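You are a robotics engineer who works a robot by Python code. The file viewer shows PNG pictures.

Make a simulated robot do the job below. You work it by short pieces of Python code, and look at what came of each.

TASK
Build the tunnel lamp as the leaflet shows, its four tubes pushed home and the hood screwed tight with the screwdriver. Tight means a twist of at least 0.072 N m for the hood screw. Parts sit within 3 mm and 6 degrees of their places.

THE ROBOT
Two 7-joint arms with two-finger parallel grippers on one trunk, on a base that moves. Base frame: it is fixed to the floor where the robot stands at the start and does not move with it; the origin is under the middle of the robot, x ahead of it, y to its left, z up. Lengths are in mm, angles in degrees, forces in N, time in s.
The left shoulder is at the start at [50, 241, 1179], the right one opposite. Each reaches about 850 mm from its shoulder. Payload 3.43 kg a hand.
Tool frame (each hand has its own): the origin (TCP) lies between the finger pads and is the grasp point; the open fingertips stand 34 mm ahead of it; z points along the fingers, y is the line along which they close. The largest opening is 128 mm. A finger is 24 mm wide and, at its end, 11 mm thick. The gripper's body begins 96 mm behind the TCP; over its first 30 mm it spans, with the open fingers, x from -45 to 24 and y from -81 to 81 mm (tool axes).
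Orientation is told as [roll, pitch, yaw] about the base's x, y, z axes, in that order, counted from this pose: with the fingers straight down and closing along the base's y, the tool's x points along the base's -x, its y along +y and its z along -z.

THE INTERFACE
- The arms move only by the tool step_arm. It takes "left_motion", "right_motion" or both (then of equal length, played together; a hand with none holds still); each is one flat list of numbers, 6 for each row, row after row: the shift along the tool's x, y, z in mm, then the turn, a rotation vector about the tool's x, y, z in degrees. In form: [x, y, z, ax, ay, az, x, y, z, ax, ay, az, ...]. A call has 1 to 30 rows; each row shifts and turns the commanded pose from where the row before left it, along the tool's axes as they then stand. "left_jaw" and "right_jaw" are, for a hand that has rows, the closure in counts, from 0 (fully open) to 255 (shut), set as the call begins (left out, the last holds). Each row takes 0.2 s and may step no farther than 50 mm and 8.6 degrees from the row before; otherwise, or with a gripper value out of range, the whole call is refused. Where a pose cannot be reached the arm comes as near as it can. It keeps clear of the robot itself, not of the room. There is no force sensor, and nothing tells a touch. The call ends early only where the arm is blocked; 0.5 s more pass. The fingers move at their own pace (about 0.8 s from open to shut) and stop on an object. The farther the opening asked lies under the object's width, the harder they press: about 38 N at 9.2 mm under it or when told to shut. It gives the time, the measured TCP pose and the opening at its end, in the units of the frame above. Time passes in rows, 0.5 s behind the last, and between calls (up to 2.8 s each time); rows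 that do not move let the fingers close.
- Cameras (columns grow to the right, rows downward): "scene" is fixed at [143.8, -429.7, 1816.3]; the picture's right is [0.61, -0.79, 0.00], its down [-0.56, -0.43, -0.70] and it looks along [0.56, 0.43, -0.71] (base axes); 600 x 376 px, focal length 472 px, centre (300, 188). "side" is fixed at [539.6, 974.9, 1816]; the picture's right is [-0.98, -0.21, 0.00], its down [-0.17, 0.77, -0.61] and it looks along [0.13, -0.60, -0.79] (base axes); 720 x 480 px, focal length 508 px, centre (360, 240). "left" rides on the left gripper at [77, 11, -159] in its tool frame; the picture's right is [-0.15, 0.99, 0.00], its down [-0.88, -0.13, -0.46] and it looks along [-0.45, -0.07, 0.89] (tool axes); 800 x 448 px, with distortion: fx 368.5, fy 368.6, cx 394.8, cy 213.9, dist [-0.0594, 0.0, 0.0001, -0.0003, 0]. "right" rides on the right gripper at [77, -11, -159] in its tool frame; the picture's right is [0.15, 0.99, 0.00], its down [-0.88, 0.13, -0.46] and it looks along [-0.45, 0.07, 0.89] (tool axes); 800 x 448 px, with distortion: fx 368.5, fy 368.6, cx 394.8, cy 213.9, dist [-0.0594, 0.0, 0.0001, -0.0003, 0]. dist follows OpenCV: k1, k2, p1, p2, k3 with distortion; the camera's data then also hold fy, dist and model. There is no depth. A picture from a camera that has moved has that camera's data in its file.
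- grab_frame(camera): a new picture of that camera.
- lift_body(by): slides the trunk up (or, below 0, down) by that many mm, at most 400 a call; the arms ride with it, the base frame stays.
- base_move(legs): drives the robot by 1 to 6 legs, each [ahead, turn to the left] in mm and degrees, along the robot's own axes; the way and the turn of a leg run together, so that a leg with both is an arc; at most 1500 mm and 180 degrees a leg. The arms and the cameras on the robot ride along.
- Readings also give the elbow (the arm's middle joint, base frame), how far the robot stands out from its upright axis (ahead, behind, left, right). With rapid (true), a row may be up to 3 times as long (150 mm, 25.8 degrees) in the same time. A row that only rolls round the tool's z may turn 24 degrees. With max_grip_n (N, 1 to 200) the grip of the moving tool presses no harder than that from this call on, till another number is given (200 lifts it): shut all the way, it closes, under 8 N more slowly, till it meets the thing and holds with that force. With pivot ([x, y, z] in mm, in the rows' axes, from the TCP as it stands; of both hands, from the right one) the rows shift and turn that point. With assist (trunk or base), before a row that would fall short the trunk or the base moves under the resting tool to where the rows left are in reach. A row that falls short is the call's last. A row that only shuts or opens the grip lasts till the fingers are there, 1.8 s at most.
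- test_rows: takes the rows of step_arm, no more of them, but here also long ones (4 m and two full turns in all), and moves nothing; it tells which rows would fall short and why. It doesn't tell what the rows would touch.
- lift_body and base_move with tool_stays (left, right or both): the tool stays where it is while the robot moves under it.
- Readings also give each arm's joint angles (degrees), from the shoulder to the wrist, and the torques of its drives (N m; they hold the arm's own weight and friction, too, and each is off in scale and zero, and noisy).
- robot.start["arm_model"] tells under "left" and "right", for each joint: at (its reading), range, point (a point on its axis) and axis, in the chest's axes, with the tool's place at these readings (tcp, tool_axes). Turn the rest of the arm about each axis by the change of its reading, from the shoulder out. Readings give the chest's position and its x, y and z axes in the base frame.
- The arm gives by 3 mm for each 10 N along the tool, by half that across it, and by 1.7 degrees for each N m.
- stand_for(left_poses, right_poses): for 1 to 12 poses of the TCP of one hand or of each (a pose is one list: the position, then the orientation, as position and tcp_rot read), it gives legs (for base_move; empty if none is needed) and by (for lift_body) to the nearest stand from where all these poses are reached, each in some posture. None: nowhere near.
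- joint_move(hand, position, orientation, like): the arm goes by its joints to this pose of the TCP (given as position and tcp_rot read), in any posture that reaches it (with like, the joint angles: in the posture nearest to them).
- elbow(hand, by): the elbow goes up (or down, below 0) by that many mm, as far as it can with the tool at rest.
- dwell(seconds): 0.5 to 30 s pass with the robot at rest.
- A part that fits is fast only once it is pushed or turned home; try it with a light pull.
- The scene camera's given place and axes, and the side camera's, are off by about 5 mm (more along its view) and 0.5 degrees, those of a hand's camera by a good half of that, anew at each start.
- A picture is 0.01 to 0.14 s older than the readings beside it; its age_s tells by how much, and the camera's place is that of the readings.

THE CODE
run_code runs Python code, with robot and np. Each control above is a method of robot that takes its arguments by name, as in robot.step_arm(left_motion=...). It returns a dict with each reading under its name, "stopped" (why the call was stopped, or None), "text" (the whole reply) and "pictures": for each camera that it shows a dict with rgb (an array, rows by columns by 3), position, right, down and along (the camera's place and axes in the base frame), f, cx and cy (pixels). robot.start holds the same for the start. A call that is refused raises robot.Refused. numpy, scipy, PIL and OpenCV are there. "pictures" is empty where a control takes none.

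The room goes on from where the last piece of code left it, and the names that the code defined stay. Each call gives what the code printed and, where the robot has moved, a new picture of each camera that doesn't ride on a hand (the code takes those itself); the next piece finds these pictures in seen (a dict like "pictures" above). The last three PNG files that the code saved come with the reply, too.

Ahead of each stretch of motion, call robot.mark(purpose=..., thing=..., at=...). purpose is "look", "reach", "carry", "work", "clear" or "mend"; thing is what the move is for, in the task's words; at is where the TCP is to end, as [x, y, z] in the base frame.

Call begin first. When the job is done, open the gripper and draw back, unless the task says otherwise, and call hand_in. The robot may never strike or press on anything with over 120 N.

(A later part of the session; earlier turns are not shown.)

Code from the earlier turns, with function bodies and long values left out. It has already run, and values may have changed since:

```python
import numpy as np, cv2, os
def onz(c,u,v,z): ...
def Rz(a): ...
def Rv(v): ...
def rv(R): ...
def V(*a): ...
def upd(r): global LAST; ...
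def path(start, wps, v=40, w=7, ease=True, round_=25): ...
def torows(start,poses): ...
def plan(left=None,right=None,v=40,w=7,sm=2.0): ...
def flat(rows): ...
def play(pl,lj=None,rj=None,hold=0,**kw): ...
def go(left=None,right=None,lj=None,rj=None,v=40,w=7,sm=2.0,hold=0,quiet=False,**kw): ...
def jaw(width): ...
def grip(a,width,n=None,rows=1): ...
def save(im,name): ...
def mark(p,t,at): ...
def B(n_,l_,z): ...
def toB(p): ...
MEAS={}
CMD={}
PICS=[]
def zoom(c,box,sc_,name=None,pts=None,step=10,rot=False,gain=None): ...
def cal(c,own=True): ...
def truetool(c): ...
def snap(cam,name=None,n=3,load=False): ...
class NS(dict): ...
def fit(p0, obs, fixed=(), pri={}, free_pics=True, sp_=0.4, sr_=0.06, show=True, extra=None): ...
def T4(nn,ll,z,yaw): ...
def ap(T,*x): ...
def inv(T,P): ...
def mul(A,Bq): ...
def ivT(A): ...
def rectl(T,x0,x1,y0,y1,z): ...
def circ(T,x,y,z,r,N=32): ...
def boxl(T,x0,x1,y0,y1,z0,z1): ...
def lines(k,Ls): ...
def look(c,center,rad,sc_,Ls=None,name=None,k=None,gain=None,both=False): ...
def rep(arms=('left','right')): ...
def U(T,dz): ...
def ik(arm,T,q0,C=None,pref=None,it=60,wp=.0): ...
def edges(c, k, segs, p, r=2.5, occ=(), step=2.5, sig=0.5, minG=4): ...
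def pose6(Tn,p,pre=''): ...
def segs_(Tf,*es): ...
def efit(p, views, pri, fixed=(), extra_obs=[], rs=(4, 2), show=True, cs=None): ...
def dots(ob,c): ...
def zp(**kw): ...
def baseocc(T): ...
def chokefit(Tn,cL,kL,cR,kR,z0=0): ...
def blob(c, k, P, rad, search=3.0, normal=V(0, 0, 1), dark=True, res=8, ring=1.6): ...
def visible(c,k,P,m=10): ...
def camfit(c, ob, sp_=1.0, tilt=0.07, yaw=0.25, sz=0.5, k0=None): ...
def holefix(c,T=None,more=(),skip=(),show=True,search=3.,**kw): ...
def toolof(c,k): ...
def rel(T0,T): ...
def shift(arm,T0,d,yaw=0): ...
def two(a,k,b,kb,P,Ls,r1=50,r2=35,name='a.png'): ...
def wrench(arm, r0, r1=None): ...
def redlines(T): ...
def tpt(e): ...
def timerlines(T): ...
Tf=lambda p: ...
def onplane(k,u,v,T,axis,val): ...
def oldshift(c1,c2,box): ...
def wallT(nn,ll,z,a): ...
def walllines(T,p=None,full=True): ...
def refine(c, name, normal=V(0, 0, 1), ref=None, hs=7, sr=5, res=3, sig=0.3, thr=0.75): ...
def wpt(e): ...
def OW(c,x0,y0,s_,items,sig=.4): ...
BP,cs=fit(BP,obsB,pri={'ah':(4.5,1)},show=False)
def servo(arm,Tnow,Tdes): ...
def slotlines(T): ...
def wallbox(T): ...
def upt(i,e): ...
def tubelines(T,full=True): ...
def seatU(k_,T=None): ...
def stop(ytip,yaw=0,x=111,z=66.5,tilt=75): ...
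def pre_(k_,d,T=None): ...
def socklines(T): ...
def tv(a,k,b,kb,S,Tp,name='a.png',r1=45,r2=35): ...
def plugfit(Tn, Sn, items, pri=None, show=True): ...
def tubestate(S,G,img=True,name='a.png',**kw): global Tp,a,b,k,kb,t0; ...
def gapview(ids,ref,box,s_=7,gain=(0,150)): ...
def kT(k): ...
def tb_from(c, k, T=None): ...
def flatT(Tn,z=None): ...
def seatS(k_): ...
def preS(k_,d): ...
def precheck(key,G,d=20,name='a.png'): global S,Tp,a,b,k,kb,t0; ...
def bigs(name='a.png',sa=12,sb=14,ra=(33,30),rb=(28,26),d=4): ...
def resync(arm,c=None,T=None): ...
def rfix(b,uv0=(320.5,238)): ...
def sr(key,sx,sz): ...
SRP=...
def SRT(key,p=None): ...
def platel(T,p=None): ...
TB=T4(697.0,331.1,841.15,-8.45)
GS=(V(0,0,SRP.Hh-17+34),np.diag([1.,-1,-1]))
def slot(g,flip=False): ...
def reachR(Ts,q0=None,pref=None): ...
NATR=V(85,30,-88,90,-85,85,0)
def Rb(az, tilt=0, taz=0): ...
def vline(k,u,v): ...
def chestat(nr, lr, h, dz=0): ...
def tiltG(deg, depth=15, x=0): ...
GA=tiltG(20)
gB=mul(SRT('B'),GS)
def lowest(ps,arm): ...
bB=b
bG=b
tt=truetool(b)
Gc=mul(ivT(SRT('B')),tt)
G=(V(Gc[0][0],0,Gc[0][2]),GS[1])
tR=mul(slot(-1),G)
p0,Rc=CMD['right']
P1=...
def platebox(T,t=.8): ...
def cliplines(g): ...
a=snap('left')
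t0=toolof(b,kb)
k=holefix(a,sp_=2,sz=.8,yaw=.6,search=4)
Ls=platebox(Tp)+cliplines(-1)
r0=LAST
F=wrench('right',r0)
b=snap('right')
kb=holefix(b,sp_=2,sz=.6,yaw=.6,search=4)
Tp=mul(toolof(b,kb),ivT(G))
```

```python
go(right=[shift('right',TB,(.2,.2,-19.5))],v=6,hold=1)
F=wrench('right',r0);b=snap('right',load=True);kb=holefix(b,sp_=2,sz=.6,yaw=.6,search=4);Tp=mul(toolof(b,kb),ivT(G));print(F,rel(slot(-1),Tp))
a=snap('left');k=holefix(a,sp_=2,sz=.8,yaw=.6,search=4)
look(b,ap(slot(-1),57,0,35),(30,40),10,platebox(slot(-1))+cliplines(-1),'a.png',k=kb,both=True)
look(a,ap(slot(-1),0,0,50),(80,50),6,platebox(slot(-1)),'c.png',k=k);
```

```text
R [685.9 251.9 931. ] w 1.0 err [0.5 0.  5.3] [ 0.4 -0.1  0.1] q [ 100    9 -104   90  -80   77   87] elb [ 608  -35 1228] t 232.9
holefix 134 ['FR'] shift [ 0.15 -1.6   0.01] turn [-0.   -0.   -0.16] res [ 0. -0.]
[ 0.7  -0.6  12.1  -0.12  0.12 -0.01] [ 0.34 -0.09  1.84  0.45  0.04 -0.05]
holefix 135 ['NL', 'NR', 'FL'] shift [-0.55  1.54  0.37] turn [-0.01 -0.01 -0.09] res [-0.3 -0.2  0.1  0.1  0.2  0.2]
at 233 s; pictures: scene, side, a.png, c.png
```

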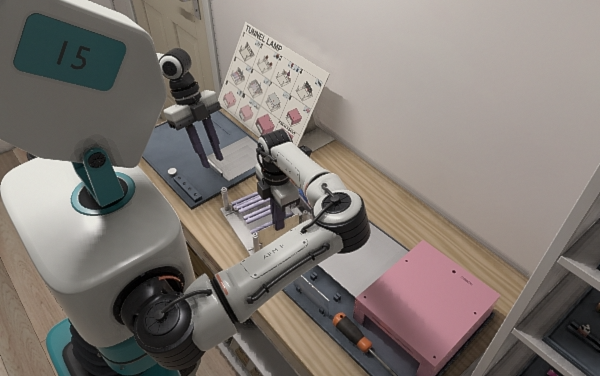

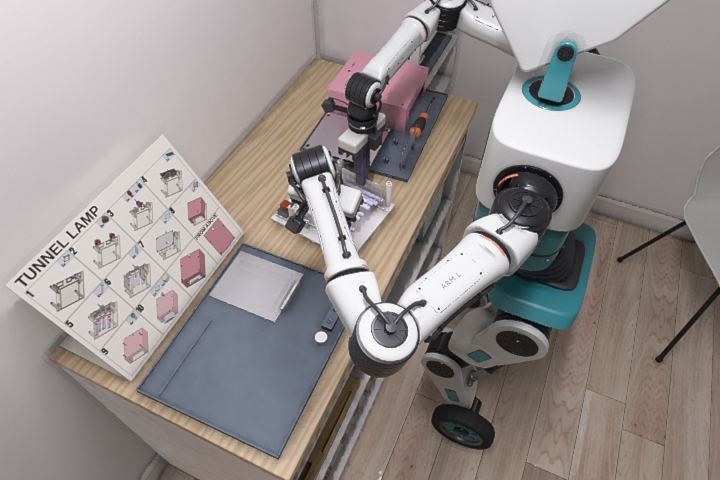

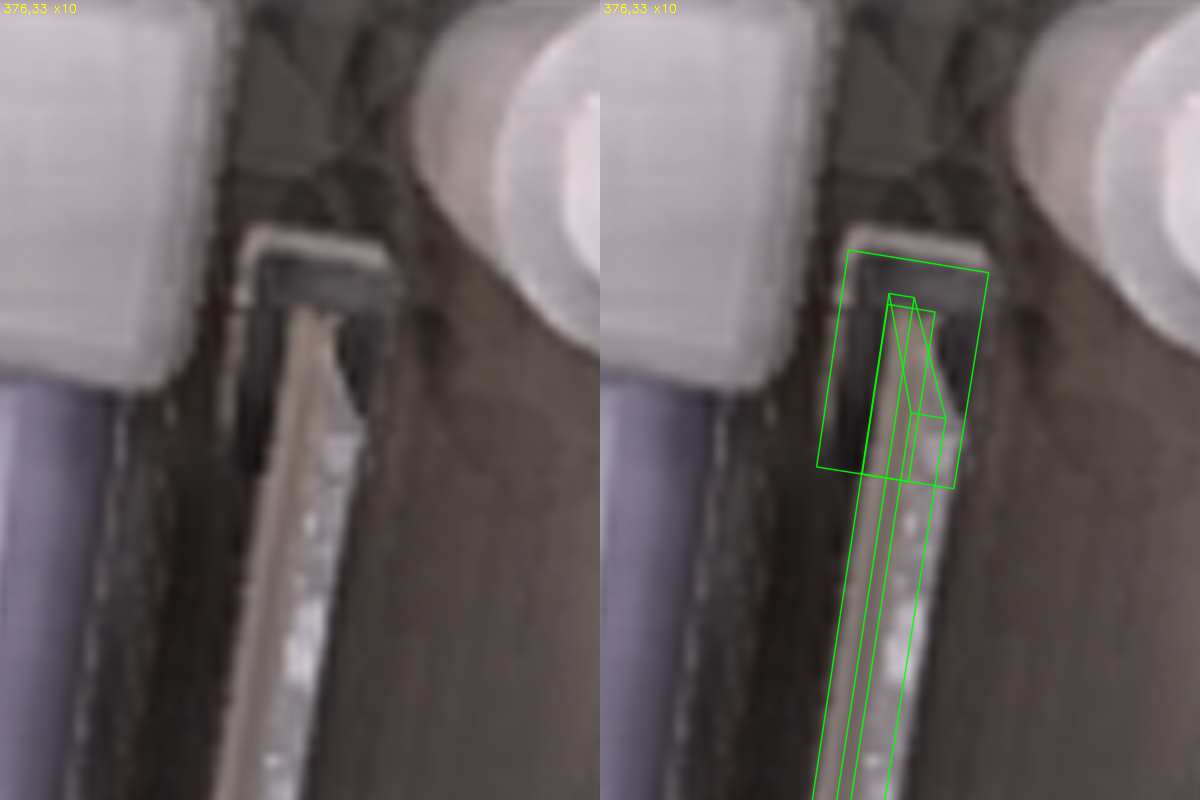

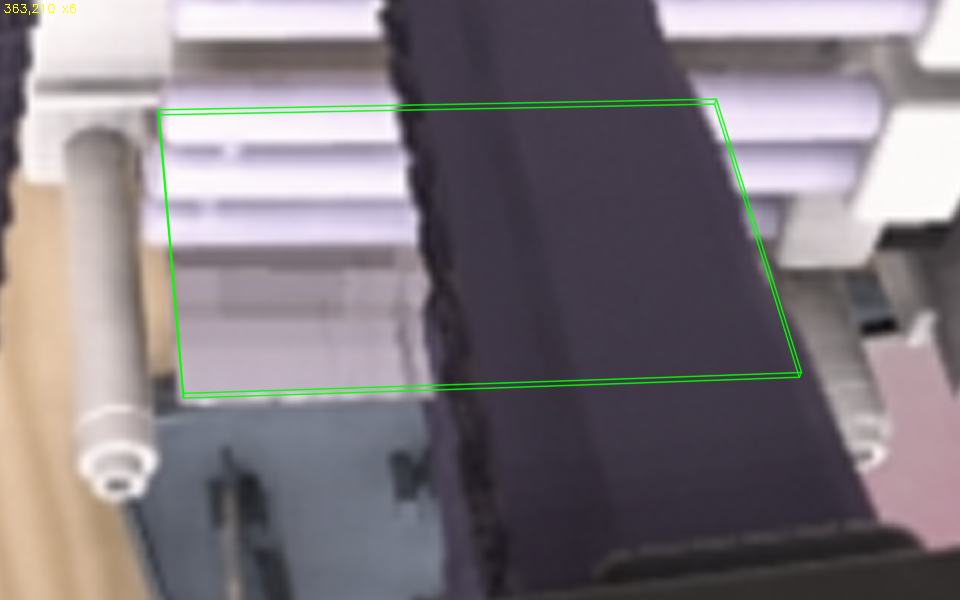

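```python
a1,b1=a,b
mark('work','side reflector',MEAS['right'][0])
go(right=[shift('right',TB,(0,0,-3))],v=3,hold=1)
a=snap('left');b=snap('right',load=True);print(wrench('right',r0))
print('plate top, left view',oldshift(a1,a,(390,266,432,284)),'post',oldshift(a1,a,(372,278,392,298)))
print('right view: post',oldshift(b1,b,(420,35,460,70)),'cap',oldshift(b1,b,(340,25,400,75)))
```

```text
R [686.1 252.4 931. ] w 1.1 err [0.7 0.6 8.3] [ 0.4 -0.1  0.1] q [ 100    9 -104   90  -80   77   87] elb [ 610  -33 1229] t 233.8
[ 0.8  -0.8  17.   -0.22  0.16 -0.01]
plate top, left view (array([ 0.27, -0.52], dtype=float32), 0.95) post (array([ 0.34, -0.11], dtype=float32), 0.98)
right view: post (array([1.17, 0.26], dtype=float32), 0.98) cap (array([0.82, 0.19], dtype=float32), 0.99)
at 234 s; pictures: scene, side
```

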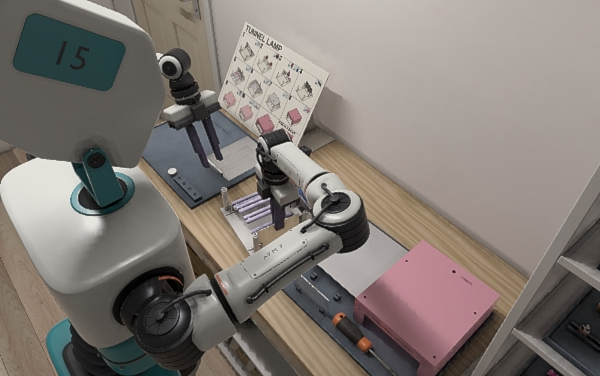

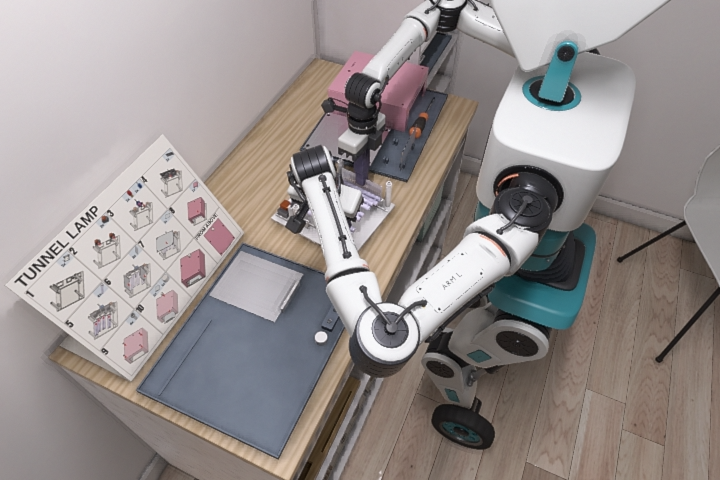

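```python
print(bB['id'],bG['id'])
def corners(c,Ps,rad=14,s_=10,name=None):
    o=[look(c,P,rad,s_) for P in Ps if visible(c,cal(c),P,3)]
    return np.hstack(o)
TR0=T4(814.6,67.7,848.1,3.1)
Ps=[ap(TR0,x*96,y*76.5,0) for x,y in((-1,1),(1,1),(1,-1),(-1,-1))]
rows_=[corners(c,Ps,18,9) for c in (bB,bG,PICS[131],PICS[14],PICS[16])]
Wd=max(r_.shape[1] for r_ in rows_);im=np.vstack([np.pad(r_,((0,0),(0,Wd-r_.shape[1]),(0,0))) for r_ in rows_])
save(im[:972],'a.png');save(im[972:],'b.png')
```

```text
128 130
at 234 s; pictures: a.png, b.png
```

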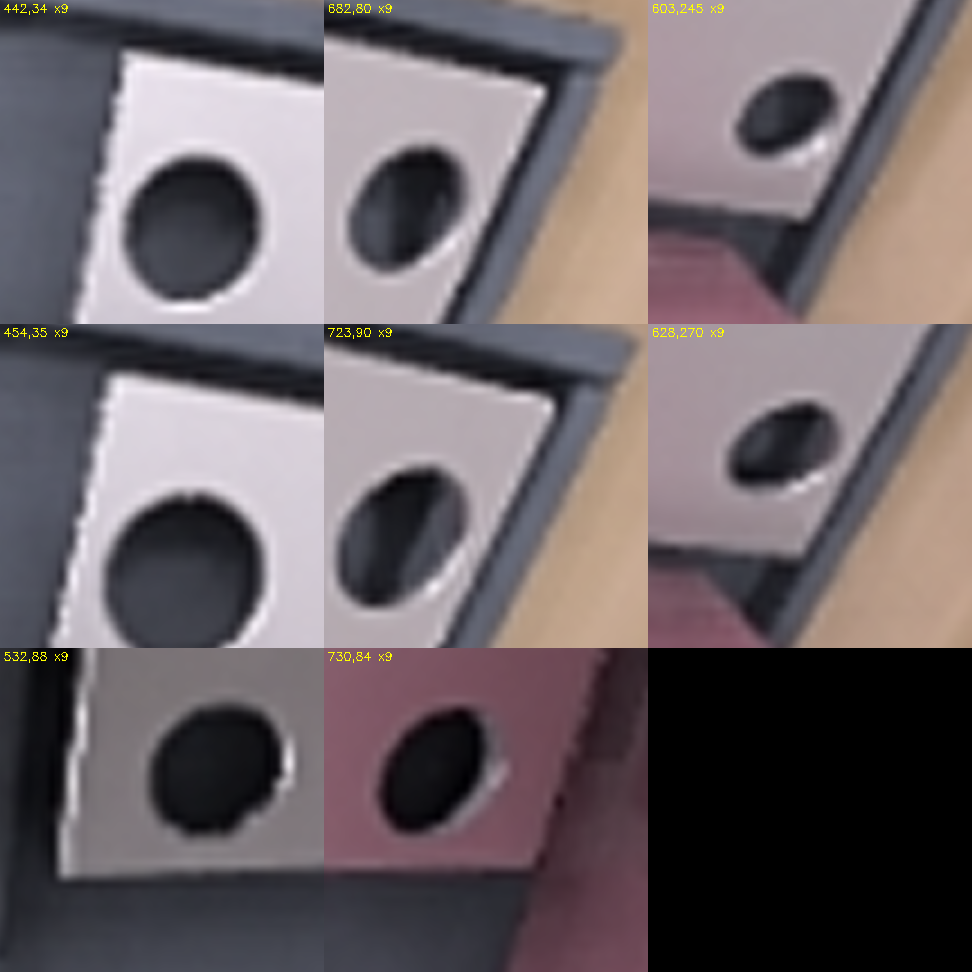

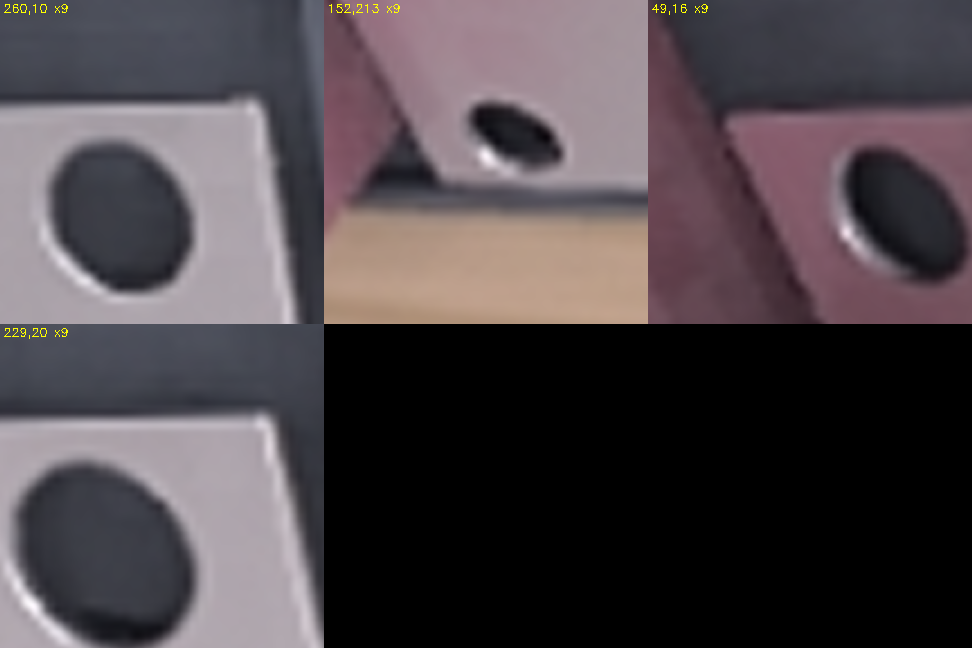

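```python
def tp(sx,sy,hole): return lambda p:ap(T4(p.n,p.l,p.z,p.yaw),sx*(p.hx if hole else p.X),sy*(p.hy if hole else p.Y),0)
ob=[]
for c,L in((bB,[(-1,1,442,34,122,49,192,231),(1,1,682,80,225,90,86,211),(1,-1,603,245,160,219,141,119)]),(bG,[(-1,1,454,35,109,48,185,254),(1,1,723,90,233,78,81,216),(1,-1,628,270,155,233,138,126)]),
  (PICS[131],[(-1,1,532,88,62,229,222,121),(-1,-1,730,84,210,220,117,123)]),(PICS[14],[(-1,1,260,10,256,101,117,219),(1,-1,152,213,116,185,190,139),(-1,-1,49,16,76,116,252,215)]),(PICS[16],[(-1,1,229,20,268,92,100,234)])):
    for sx,sy,x0,y0,u,v,u2,v2 in L: ob+=[(c,tp(sx,sy,0),x0+u/9,y0+v/9,.4),(c,tp(sx,sy,1),x0+u2/9,y0+v2/9,.4)]
RFP,cs=fit(NS(n=814.6,l=67.7,z=848.1,yaw=3.1,hx=92.1,hy=72.4,X=99,Y=85),ob,pri={'hx':(92.1,.3),'hy':(72.4,.3)})
TRF=T4(RFP.n,RFP.l,RFP.z,RFP.yaw)
k_=cs[bB['id']];print('hole dia',np.linalg.norm(onz(k_,442+123/9,34+231/9,RFP.z)-onz(k_,442+262/9,34+231/9,RFP.z)))
print('tray far corner',toB(onz(k_,682+(625-324)/9,80+36/9,841)),inv(TRF,onz(k_,682+(625-324)/9,80+36/9,841)))
```

```text
n 814.31(0.38), l 67.48(0.37), z 847.51(0.60), yaw 3.10(0.05), hx 92.18(0.21), hy 71.93(0.17), X 100.15(0.24), Y 83.77(0.21)
  pic 128 n 6 med 0.16 big []
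  pic 130 n 6 med 0.31 big []
  pic 131 n 4 med 0.25 big []
  pic 14 n 6 med 0.22 big []
  pic 16 n 2 med 0.28 big []
hole dia 10.979595889831433
tray far corner [920.16 162.78 841.  ] [110.85  89.42  -6.51]
at 234 s; pictures: none, as the robot has not moved
```

```python
def edgeG(side,camout,tilt_out=0,tilt_lat=0,gap=0,low=6.0):
    # tool in the reflector's frame (top face z=0); the fingers' side lies against the edge at x=side*X
    R=Rz(0 if (side>0)==camout else 180)@np.diag([1.,-1,-1])
    R=Rv([-tilt_lat,0,0])@Rv([0,-side*tilt_out,0])@R
    inn=-side*np.sign(R[0,0])*R[:,0]            # unit vector across the finger, toward the plate
    edge=V(side*(RFP.X+gap)+side*np.tan(np.radians(tilt_out))*(low-.75),0,-low)   # bottom edge of the pressing side
    return (edge-inn*12-R[:,2]*34,R)
TRS=mul(TB,(V(0,0,76.8),Rz(-90)))
NATL=V(90,20,-92,90,90,-86,0)
def ikpath(arm,Ts,q,pref):
    for T in Ts:
        q,e,el=ik(arm,T,q,None,pref=np.r_[pref[:6],q[6]],wp=.1);print('  ',toB(T[0]).round(),q.round().astype(int),'miss %.0f'%e,'elbow',el.round())
    return q
f,L=path(TRF,[U(TRF,105),U(TRS,35),TRS],w=7);Ts=[f(s) for s in np.linspace(0,L,7)]
for camout in(True,False):
    Gr=edgeG(1,camout,10,0,low=6.3);print(camout,Gr[0],Gr[1][:,2])
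    ikpath('right',[mul(T,Gr) for T in Ts],V(85,10,-88,30,-85,75,10 if camout else -160),NATR)
Gl=edgeG(-1,True,0,22,low=5.2);print(Gl[0],Gl[1][:,2]);ikpath('left',[mul(T,Gl) for T in Ts],V(90,0,-92,60,90,-70,70),NATL)
```

```text
True [107.04   0.    29.27] [ 0.17  0.   -0.98]
   [921.  73. 877.] [ 84  12 -93  40 -95  74  26] miss 0 elbow [ 608.  -52. 1146.]
   [918.  75. 982.] [ 94  14 -91  44 -92  84  30] miss 0 elbow [ 608.  -58. 1198.]
   [887.  91. 982.] [ 95  16 -92  56 -95  87  60] miss 0 elbow [ 606.  -71. 1202.]
   [843. 112. 982.] [ 95  17 -92  67 -95  92  91] miss 0 elbow [ 604.  -77. 1206.]
   [788. 143. 982.] [ 96  16 -92  77 -93  96 123] miss 0 elbow [ 605.  -72. 1209.]
   [726. 186. 982.] [ 97  12 -92  84 -88  99 155] miss 0 elbow [ 608.  -52. 1212.]
   [681. 225. 947.] [ 94   7 -94  87 -86  96 171] miss 20 elbow [ 612.  -25. 1198.]
False [107.04  -0.    29.27] [ 0.17  0.   -0.98]
   [921.  73. 877.] [  84   12  -93   40  -95   74 -154] miss 0 elbow [ 608.  -52. 1146.]
   [918.  75. 982.] [  94   14  -91   44  -92   84 -150] miss 0 elbow [ 608.  -58. 1198.]
   [887.  91. 982.] [  95   16  -92   56  -95   87 -120] miss 0 elbow [ 606.  -71. 1202.]
   [843. 112. 982.] [ 95  17 -92  67 -95  92 -89] miss 0 elbow [ 604.  -77. 1206.]
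   [788. 143. 982.] [ 96  16 -92  77 -93  96 -57] miss 0 elbow [ 605.  -73. 1209.]
   [726. 186. 982.] [ 97  12 -92  84 -88  99 -25] miss 0 elbow [ 608.  -52. 1212.]
   [681. 225. 947.] [ 93   7 -93  87 -87  97  -2] miss 0 elbow [ 613.  -25. 1193.]
[-112.15   12.74   26.32] [ 0.   -0.37 -0.93]
   [702.  74. 874.] [ 78  -2 -91  74  83 -65  78] miss 0 elbow [ 606.  448. 1115.]
   [699.  86. 979.] [ 88   1 -84  78  91 -74  77] miss 0 elbow [ 613.  462. 1169.]
   [686. 180. 979.] [ 86  15 -81  88  99 -81  51] miss 0 elbow [ 607.  540. 1158.]
   [687. 267. 979.] [ 85  25 -80  88 106 -90  23] miss 0 elbow [ 592.  589. 1159.]
   [698. 343. 979.] [ 87  29 -82  83 109 -99  -6] miss 0 elbow [ 583.  612. 1168.]
   [714. 405. 979.] [  90   30  -86   77  107 -107  -34] miss 0 elbow [ 580.  617. 1179.]
   [726. 440. 944.] [  89   30  -92   73  103 -106  -54] miss 0 elbow [ 581.  617. 1174.]
at 234 s; pictures: none, as the robot has not moved
```

```python
def testplan(pl):
    kw={a_+'_motion':flat(torows(CMD[a_],ps)) for a_,ps in pl.items()}
    print(robot.test_rows(**kw)['text'])
def pad(pl,pre={},N=None):
    out={a_:[CMD[a_]]*pre.get(a_,0)+list(ps) for a_,ps in pl.items()};N=max(len(x) for x in out.values())
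    return {a_:x+[x[-1]]*(N-len(x)) for a_,x in out.items()}
GR_=edgeG(1,False,10,0,low=6.3);GL_=edgeG(-1,True,0,22,low=5.2)
mark('clear','side reflector',MEAS['right'][0]+V(0,0,50))
go(right=[shift('right',TB,(0,0,7))],v=7,sm=1)
grip('right',12)
CMD['right']=(MEAS['right'][0].copy(),CMD['right'][1]);CMD['left']=(MEAS['left'][0].copy(),CMD['left'][1])
p0,Rc=CMD['right'];hr=U(mul(TRF,edgeG(1,False,10,0,gap=6,low=6.3)),95)
Pr=plan(right=[(p0+V(0,0,55),Rc,25),(B(800,150,1000),Rz(100)@Rc),hr],v=40,w=8.2)['right']
gA=mul(SRT('A'),GA)
Pl=plan(left=[U(gA,75),(*U(gA,38),25)],v=40)['left']
P1=pad({'left':Pl,'right':Pr},{'left':len(Pr)-len(Pl)});print(len(Pr),len(Pl));testplan(P1)
```

```text
R [685.1 251.6 930.7] w 1.0 err [-0.3 -0.3  1. ] [0.2 0.2 0.1] q [ 100    9 -104   90  -80   77   87] elb [ 611  -36 1228] t 234.5
R [684.8 251.  930.3] w 11.9 err [-0.5 -0.8  0.6] [0.2 0.3 0.1] q [ 100    9 -104   90  -80   77   87] elb [ 611  -36 1228] t 235.3
28 14
every row is in reach
at 236 s; pictures: scene, side
```

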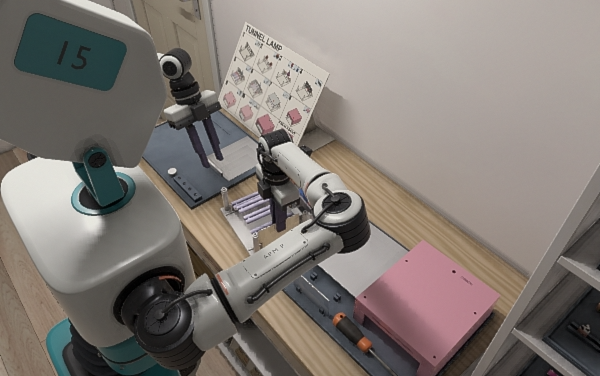

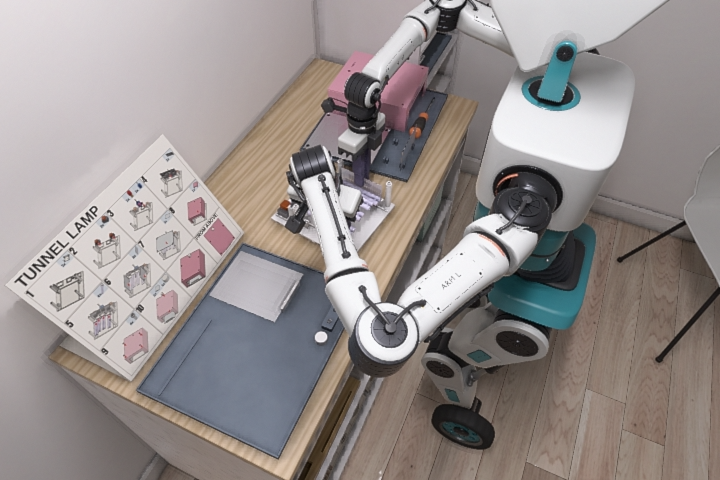

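```python
mark('reach','second side reflector',gA[0])
play(P1,lj=jaw(14),rj=jaw(12));rep()
a=snap('left','c.png');b=snap('right','b.png');print(rel(U(gA,38),truetool(a)))
look(a,ap(SRT('A'),0,0,50),(70,110),4,platel(SRT('A')),'a.png');
```

```text
L [631.5  73.6 966.3] w 13.7 err [-0.  -0.4  1.9] [-0.2 -0.1 -0.3] q [ 93   0 -91  92  90 -69   5] elb [ 616  454 1192] t 241.7
R [927.2  74.3 969.9] w 11.9 err [ 0.   0.7 -1.9] [0.3 0.2 0.1] q [  94   12  -95   40  -88   82 -155] elb [ 612  -51 1197] t 241.7
[-1.27 -0.05 -1.72  0.04 -0.16  0.31]
at 242 s; pictures: scene, side, c.png, b.png, a.png
```

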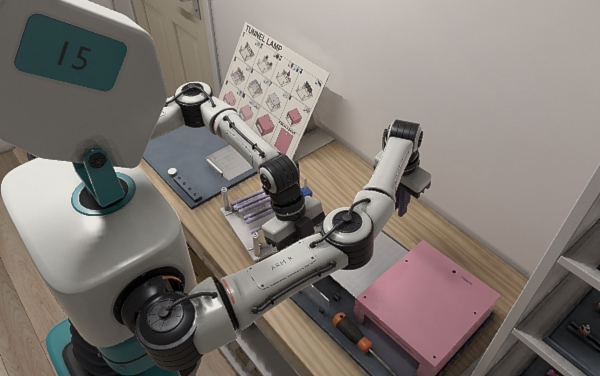

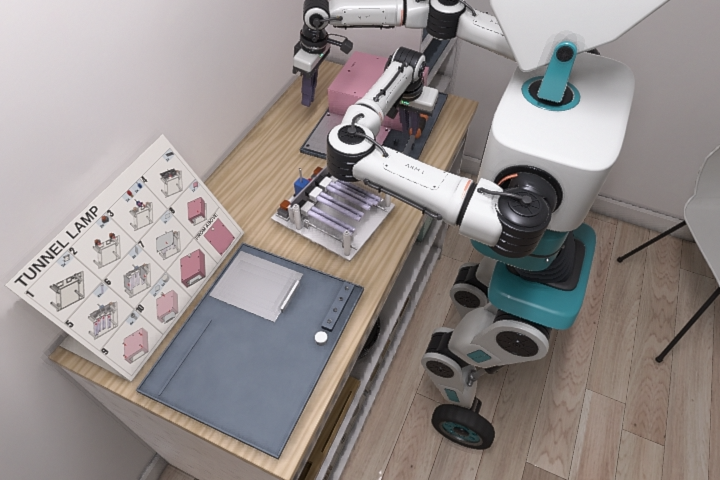

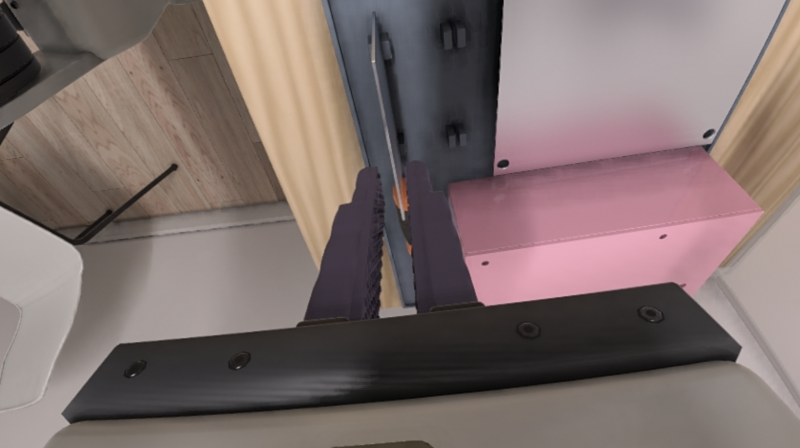

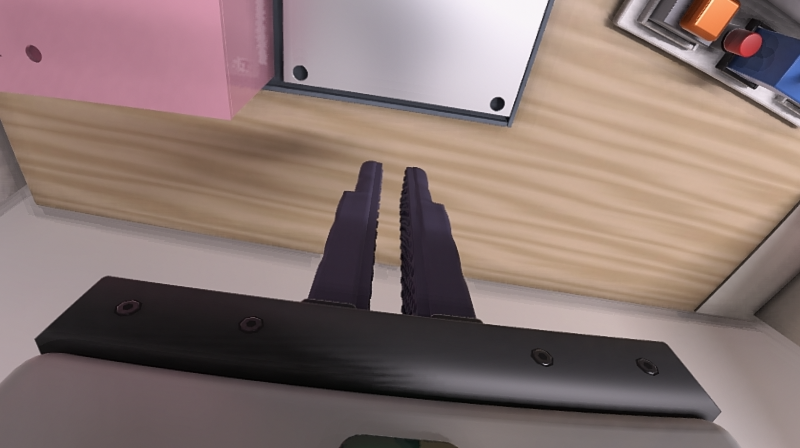

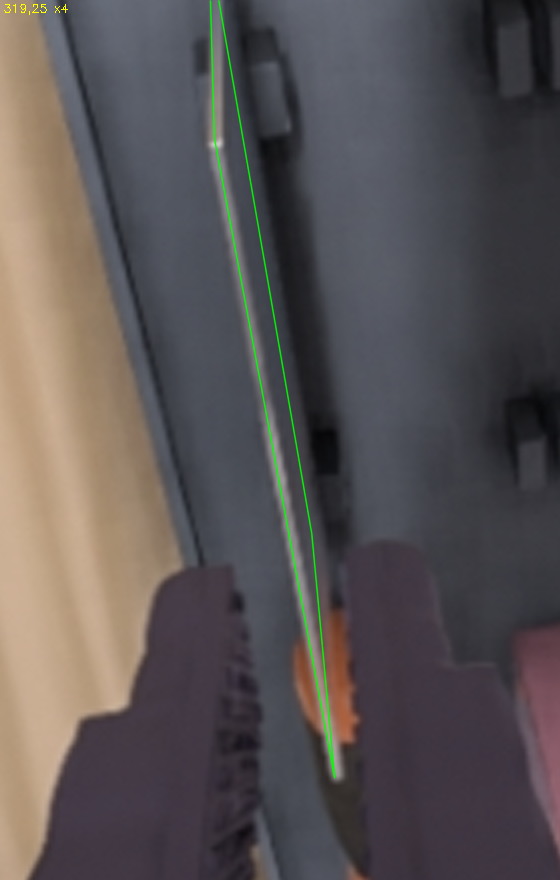

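```python
aA,bA=a,b
resync('left',a)
go(left=[mul(mul(SRT('A'),(V(0,0,0),Rz(.3))),GA)],v=18)
grip('left',0,n=30)
a=snap('left');aG=a;tt=truetool(a);Gc=mul(ivT(SRT('A')),tt);print('in hand',Gc[0],rv(Gc[1]@GA[1].T))
G=(V(Gc[0][0],0,Gc[0][2]),GA[1]);tL=mul(slot(1,True),G)
p0,Rc=CMD['left']
if LAST['left_grip_width']<4:
    mark('carry','second side reflector',tL[0])
    wp=[(p0+V(0,0,25),Rc,12),(p0+V(0,0,105),Rc,30),U(tL,108),(*U(tL,31),22)]
    P1=plan(left=wp,v=40,w=7.5);testplan(P1)
    print([[toB(ap(mul(y,ivT(G)),x,0,0)).round().tolist() for x in(-60,60)] for y in P1['left'][3::3]])
    play(P1);rep(['left'])
    a=snap('left','b.png');k=holefix(a,sp_=2,sz=.6,yaw=.6,search=4);t0=toolof(a,k);Tp=mul(t0,ivT(G));print(rel(U(slot(1,True),31),Tp),flatT(tb_from(a,k)))
    look(a,ap(slot(1),-57,0,55),(35,65),8,platebox(Tp)+cliplines(1),'a.png',k=k,both=True)
```

```text
L [631.7  75.1 926. ] w 13.7 err [ 0.2  1.1 -0.4] [-0.2  0.   0. ] q [ 89   0 -94  92  86 -66   6] elb [ 616  457 1170] t 243.0
L [632.2  75.2 926. ] w 0.7 err [ 0.7  1.2 -0.4] [-0.2 -0.1  0.1] q [ 89   0 -94  92  86 -66   6] elb [ 616  457 1170] t 244.0
in hand [12.64 -0.07 87.07] [-0.03  0.19  0.3 ]
every row is in reach
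[[[637.0, 2.0, 890.0], [630.0, 121.0, 890.0]], [[655.0, 40.0, 945.0], [630.0, 158.0, 945.0]], [[698.0, 147.0, 946.0], [631.0, 246.0, 946.0]], [[736.0, 262.0, 948.0], [636.0, 329.0, 947.0]], [[764.0, 380.0, 947.0], [647.0, 406.0, 947.0]], [[768.0, 402.0, 894.0], [649.0, 419.0, 894.0]]]
L [697.1 413.9 958.7] w 0.7 err [ 0.8  1.7 -0.5] [ 0.  -0.3 -0.1] q [ 97  51 -98 126  73 -78  68] elb [ 512  705 1202] t 248.7
holefix 141 ['NL', 'NR', 'FR'] shift [-1.42  0.85 -0.81] turn [ 0.01 -0.07 -0.14] res [-0.4  0.   0.4 -0.8  0.1  0.9]
[ 0.39 -1.56 -1.05 -0.12  0.37 -0.25] [698.5  330.21 841.99  -8.31]
at 249 s; pictures: scene, side, b.png, a.png
```

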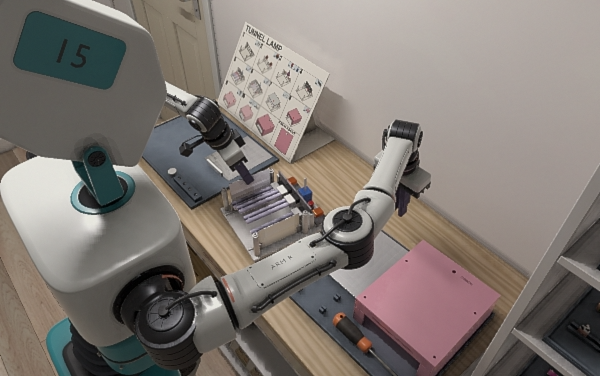

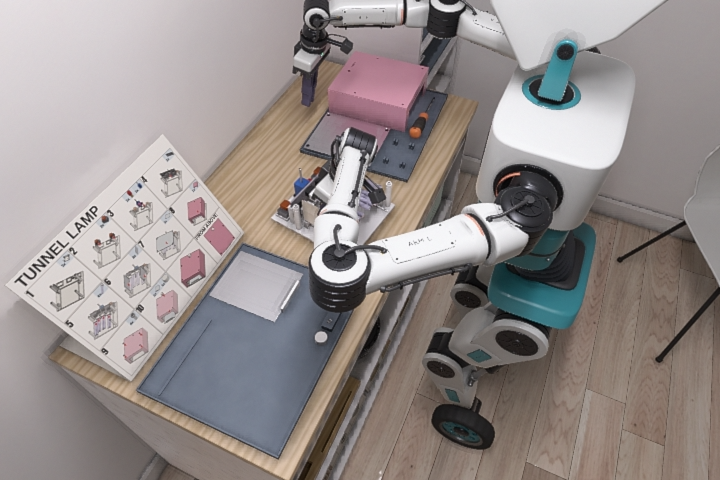

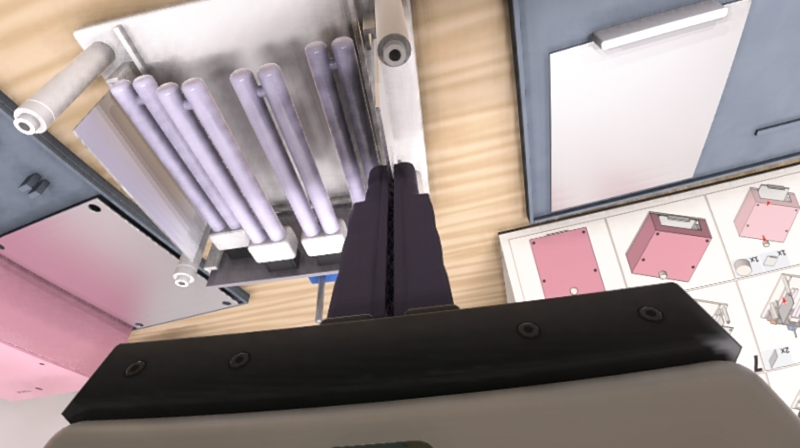

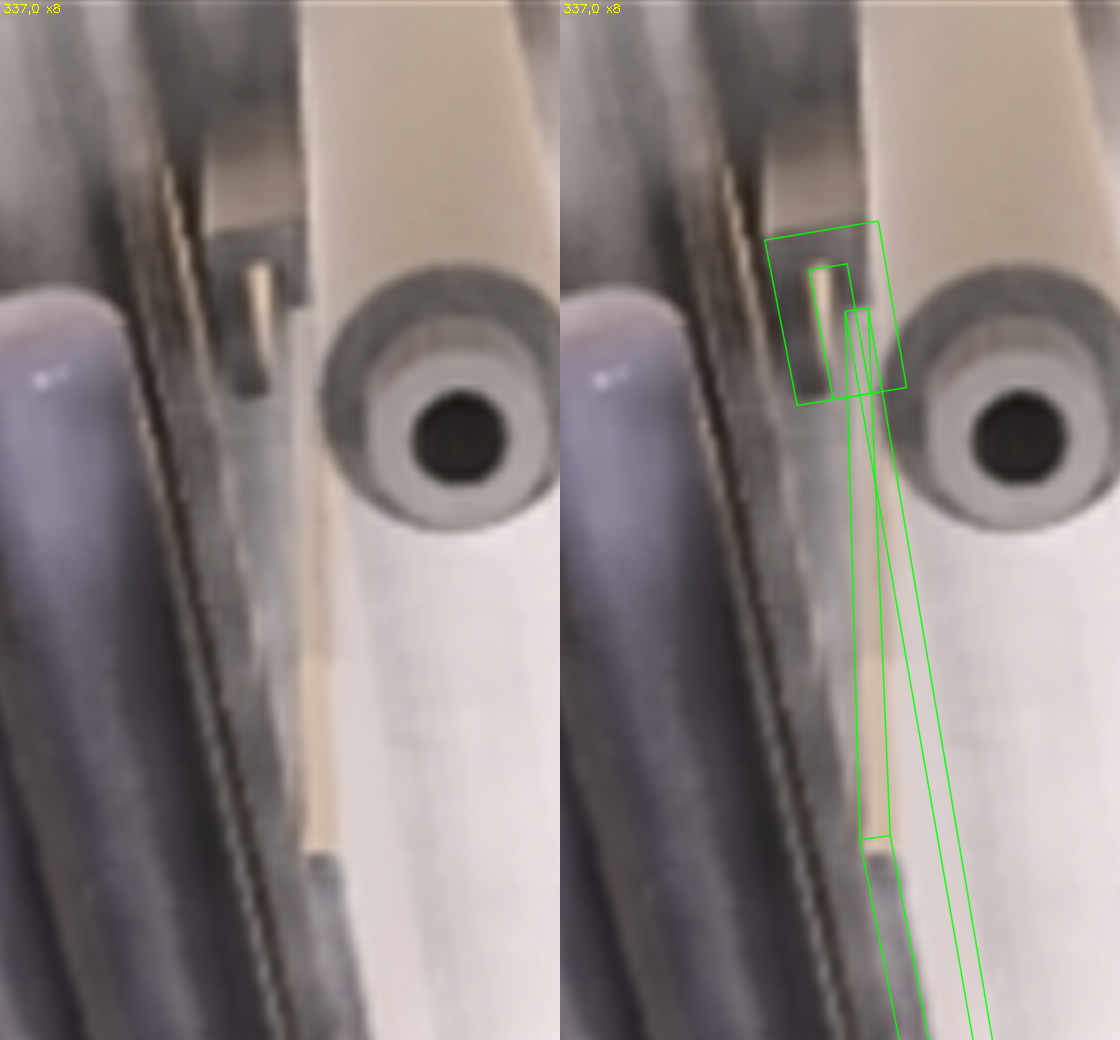

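```python
go(left=[shift('left',TB,(.35,-1.75,-4.5),.25)],v=4)
r0=LAST
a=snap('left');k=holefix(a,sp_=2,sz=.6,yaw=.6,search=4);t0=toolof(a,k);Tp=mul(t0,ivT(G));print(rel(slot(1,True),Tp))
look(a,ap(slot(1),-57,0,25),(20,24),16,platebox(Tp)+cliplines(1),'a.png',k=k,both=True);
```

```text
L [696.3 412.6 955.1] w 0.7 err [-0.1  2.1  0.4] [ 0.  -0.3 -0.4] q [ 96  51 -98 126  72 -77  68] elb [ 515  706 1201] t 249.6
holefix 142 ['NL', 'NR', 'FR'] shift [-1.06  0.06 -0.73] turn [-0.03 -0.09 -0.12] res [-0.3 -0.4  1.  -0.4 -0.9  1.2]
[ 0.24  0.77 25.75 -0.07  0.44 -0.22]
at 250 s; pictures: scene, side, a.png
```

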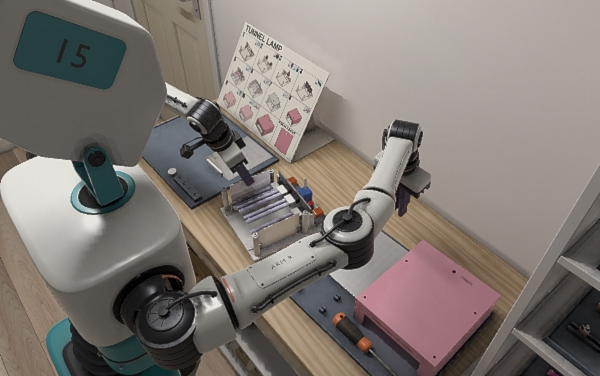

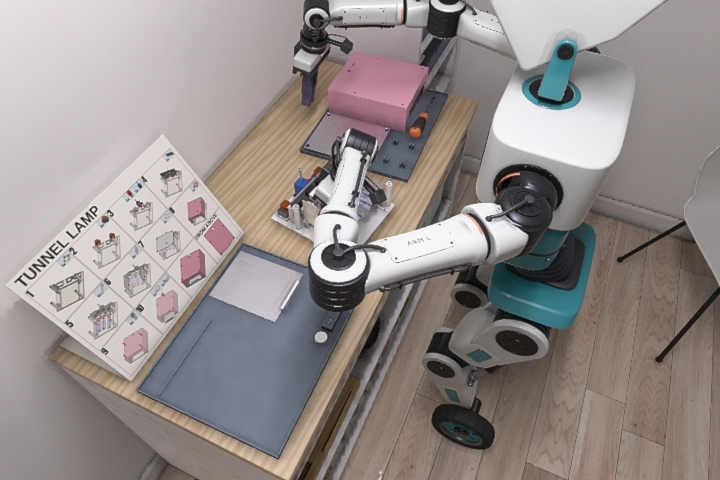

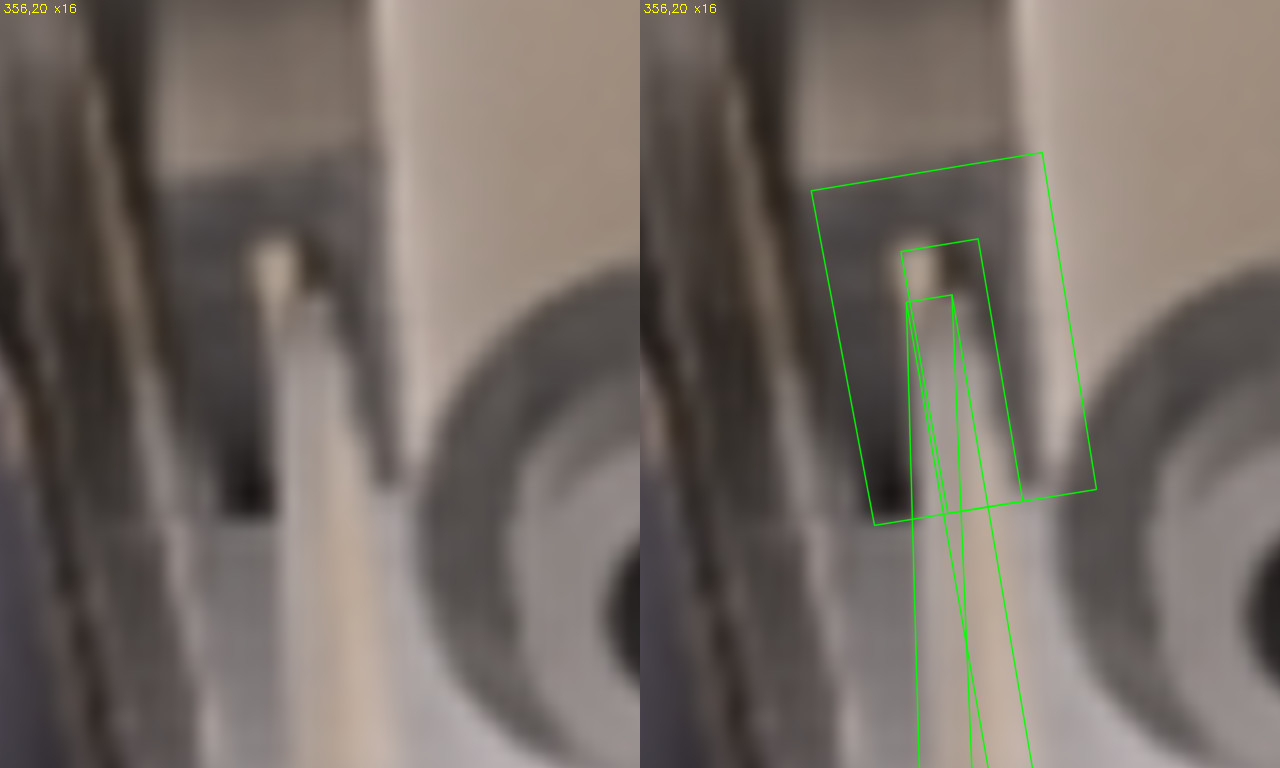

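```python
go(left=[shift('left',TB,(0,-.15,-9),.1)],v=5)
F=wrench('left',r0);print(F)
if F[2]<4:
    go(left=[shift('left',TB,(0,0,-18))],v=6,hold=1);print(wrench('left',r0))
a=snap('left',load=True);k=holefix(a,sp_=2,sz=.6,yaw=.6,search=4);t0=toolof(a,k);Tp=mul(t0,ivT(G));print(rel(slot(1,True),Tp))
look(a,ap(slot(1),-57,0,40),(35,65),8,platebox(Tp)+cliplines(1),'a.png',k=k,both=True);
```

```text
L [697.8 411.8 944.8] w 0.7 err [ 1.4  1.5 -0.9] [-0.2 -0.2 -0.3] q [ 95  51 -98 125  71 -76  69] elb [ 516  705 1196] t 250.6
[ 1.1  -0.2  -0.1  -0.04  0.17 -0.03]
L [697.1 411.7 929.6] w 0.7 err [0.7 1.4 1.9] [-0.1 -0.3 -0.2] q [ 93  51 -99 125  68 -75  70] elb [ 514  703 1188] t 251.9
[-0.4   0.1   4.6   0.09  0.15  0.06]
holefix 143 ['NL', 'FR'] shift [-1.79  0.03  0.05] turn [-0.01 -0.    0.12] res [-0.  -0.1 -0.   0.1]
[0.53 0.74 1.49 0.08 0.27 0.27]
at 252 s; pictures: scene, side, a.png
```

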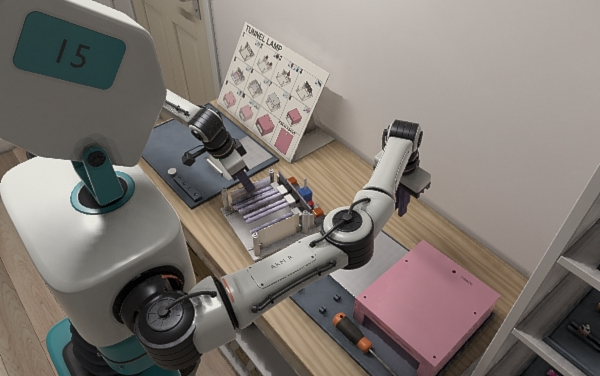

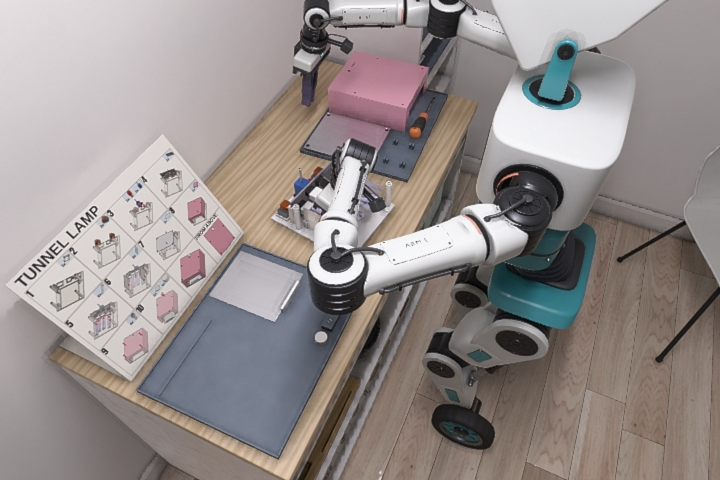

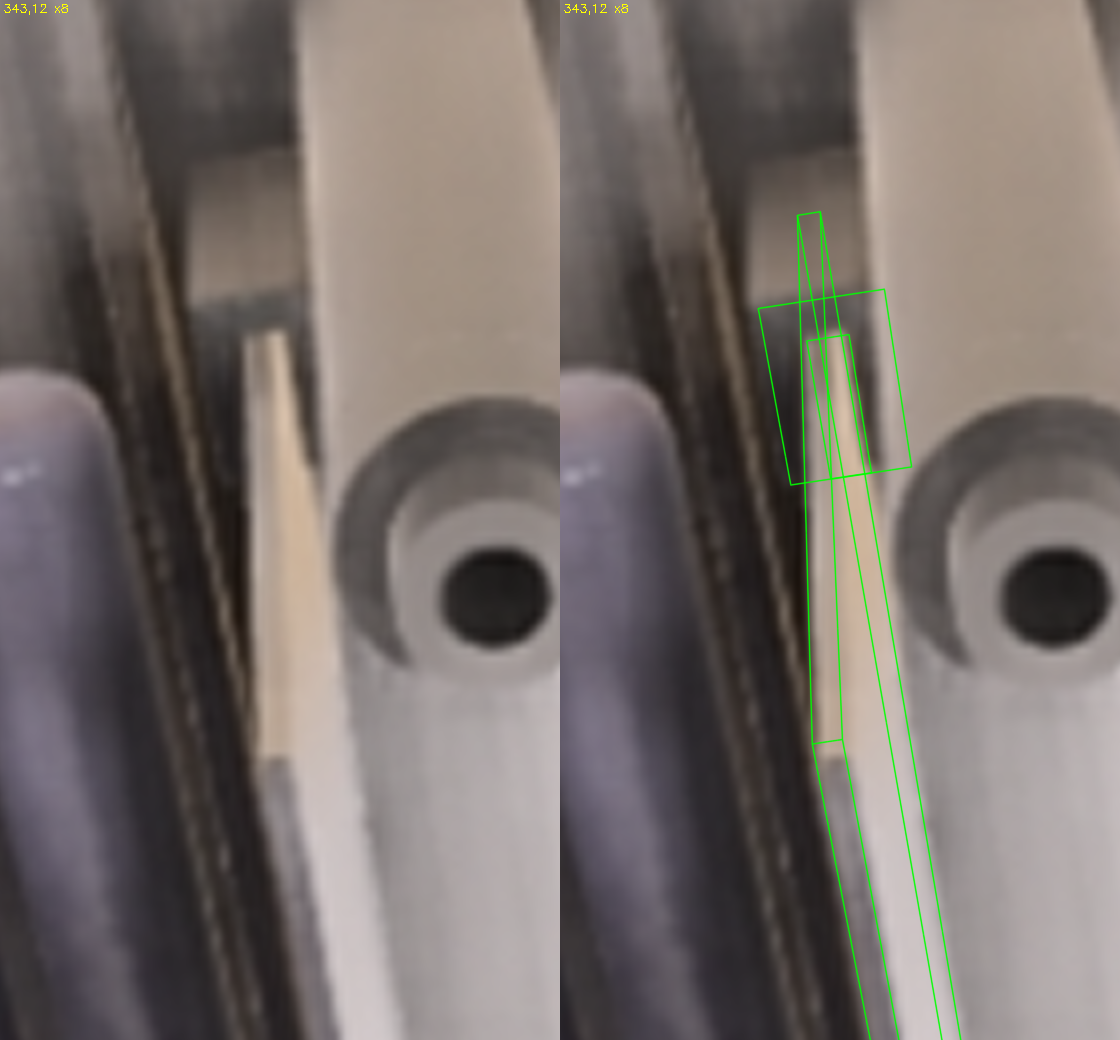

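```python
mark('clear','second side reflector',MEAS['left'][0]+V(0,0,50))
grip('left',12)
aS=snap('left')
CMD['left']=(MEAS['left'][0].copy(),CMD['left'][1]);resync('right',bA)
p0,Rc=CMD['left']
hl=mul(TRF,edgeG(-1,True,0,22,gap=5,low=4.7));hr=mul(TRF,edgeG(1,False,10,0,gap=5,low=6.0))
mark('reach','top reflector',hl[0])
Pl=plan(left=[(p0+V(0,0,62),Rc,25),(hl[0]+V(0,0,112)+B(0,45,0),hl[1]),(*U(hl,45),30),(*U(hl,18),18)],v=40)['left']
Pr=plan(right=[U(hr,18)],v=12)['right']
P1=pad({'left':Pl,'right':Pr},{'right':len(Pl)-len(Pr)});testplan(P1)
print([toB(ap(x,0,0,34)).round().tolist() for x in Pl])
play({k_:v_[:5] for k_,v_ in P1.items()},lj=jaw(12),rj=jaw(70)) if False else None
```

```text
L [697.  411.  926.4] w 11.8 err [ 0.7  0.6 -1.3] [-0.2 -0.2 -0.3] q [  93   51 -100  125   68  -75   70] elb [ 516  706 1187] t 252.9
every row is in reach
[[709.0, 409.0, 901.0], [709.0, 409.0, 919.0], [708.0, 407.0, 943.0], [708.0, 386.0, 955.0], [706.0, 347.0, 955.0], [705.0, 305.0, 955.0], [703.0, 264.0, 955.0], [701.0, 222.0, 954.0], [700.0, 181.0, 954.0], [698.0, 140.0, 954.0], [698.0, 107.0, 946.0], [697.0, 86.0, 925.0], [697.0, 70.0, 901.0], [697.0, 62.0, 879.0], [697.0, 61.0, 865.0], [697.0, 61.0, 861.0]]
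at 253 s; pictures: scene, side
```

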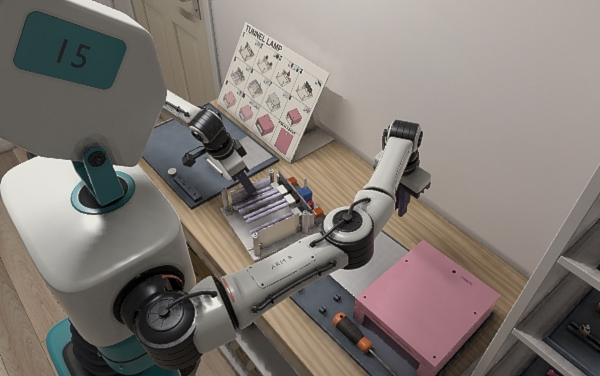

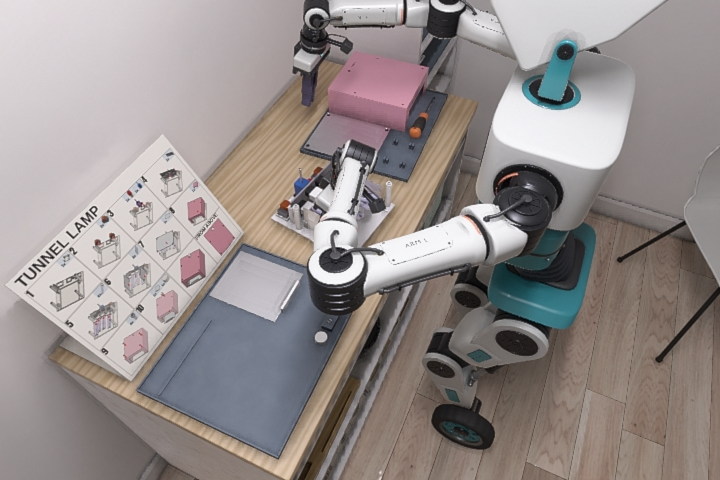

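```python
play(P1,lj=jaw(12),rj=jaw(70));rep()
a=snap('left','c.png');b=snap('right','b.png')
def rflines(T): return [rectl(T,-RFP.X,RFP.X,-RFP.Y,RFP.Y,0)]+[circ(T,sx*92.15,sy*72.2,0,5.45) for sx in(1,-1) for sy in(1,-1)]
def rffix(c,T,search=3,**kw):
    k=cal(c);ob=[];nm=[]
    for sx in(1,-1):
        for sy in(1,-1):
            P=ap(T,sx*92.15,sy*72.2,-.5)
            if not visible(c,k,P,12): continue
            uv,mx,_=blob(c,k,P,5.0,search,ring=1.45)
            if mx>25: ob.append((P,*uv,.3));nm.append((sx,sy,round(mx)))
    if not ob: print('no holes');return k
    k,z,e=camfit(c,ob,**kw);print('rffix',nm,'shift',toB(z[:3]),'turn',z[3:],'res',e.round(1));return k
k=rffix(a,TRF,sp_=1.5,sz=.6,yaw=.4);kb=rffix(b,TRF,sp_=1.5,sz=.6,yaw=.4)
tl,tr=toolof(a,k),toolof(b,kb);print(rel(U(hl,18),tl),rel(U(hr,18),tr))
print(inv(TRF,tl[0])-inv(TRF,hl[0]),inv(TRF,tr[0])-inv(TRF,hr[0]))
save(np.vstack([zoom(a,(100,0,700,300),2,pts=lines(k,rflines(TRF))),zoom(b,(100,0,700,300),2,pts=lines(kb,rflines(TRF)))]),'a.png')
```

```text
L [695.7  74.6 891.6] w 11.8 err [-1.   0.7 -0.7] [-0.2 -0.  -0.1] q [ 83  -1 -94  77  87 -63  80] elb [ 614  447 1140] t 256.7
R [926.2  74.6 893.3] w 69.9 err [ 0.1  1.1 -1.8] [ 0.3  0.1 -0.1] q [  87   11  -97   38  -90   74 -155] elb [ 611  -45 1162] t 256.7
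rffix [(-1, 1, 124), (-1, -1, 75)] shift [-0.35  0.19  1.46] turn [-0.03 -0.    0.06] res [ 0.7 -0.  -1.1  0.3]
rffix [(1, 1, 142), (1, -1, 86)] shift [ 0.07 -0.54  0.95] turn [ 0.    0.   -0.05] res [ 0.5  0.2 -0.5  0. ]
[ 1.09  0.42 -1.19  0.19  0.03  0.06] [-0.5   0.59  0.51 -0.22  0.12  0.09]
[-1.09  0.84 18.94] [ 0.58  0.59 17.59]
at 257 s; pictures: scene, side, c.png, b.png, a.png
```

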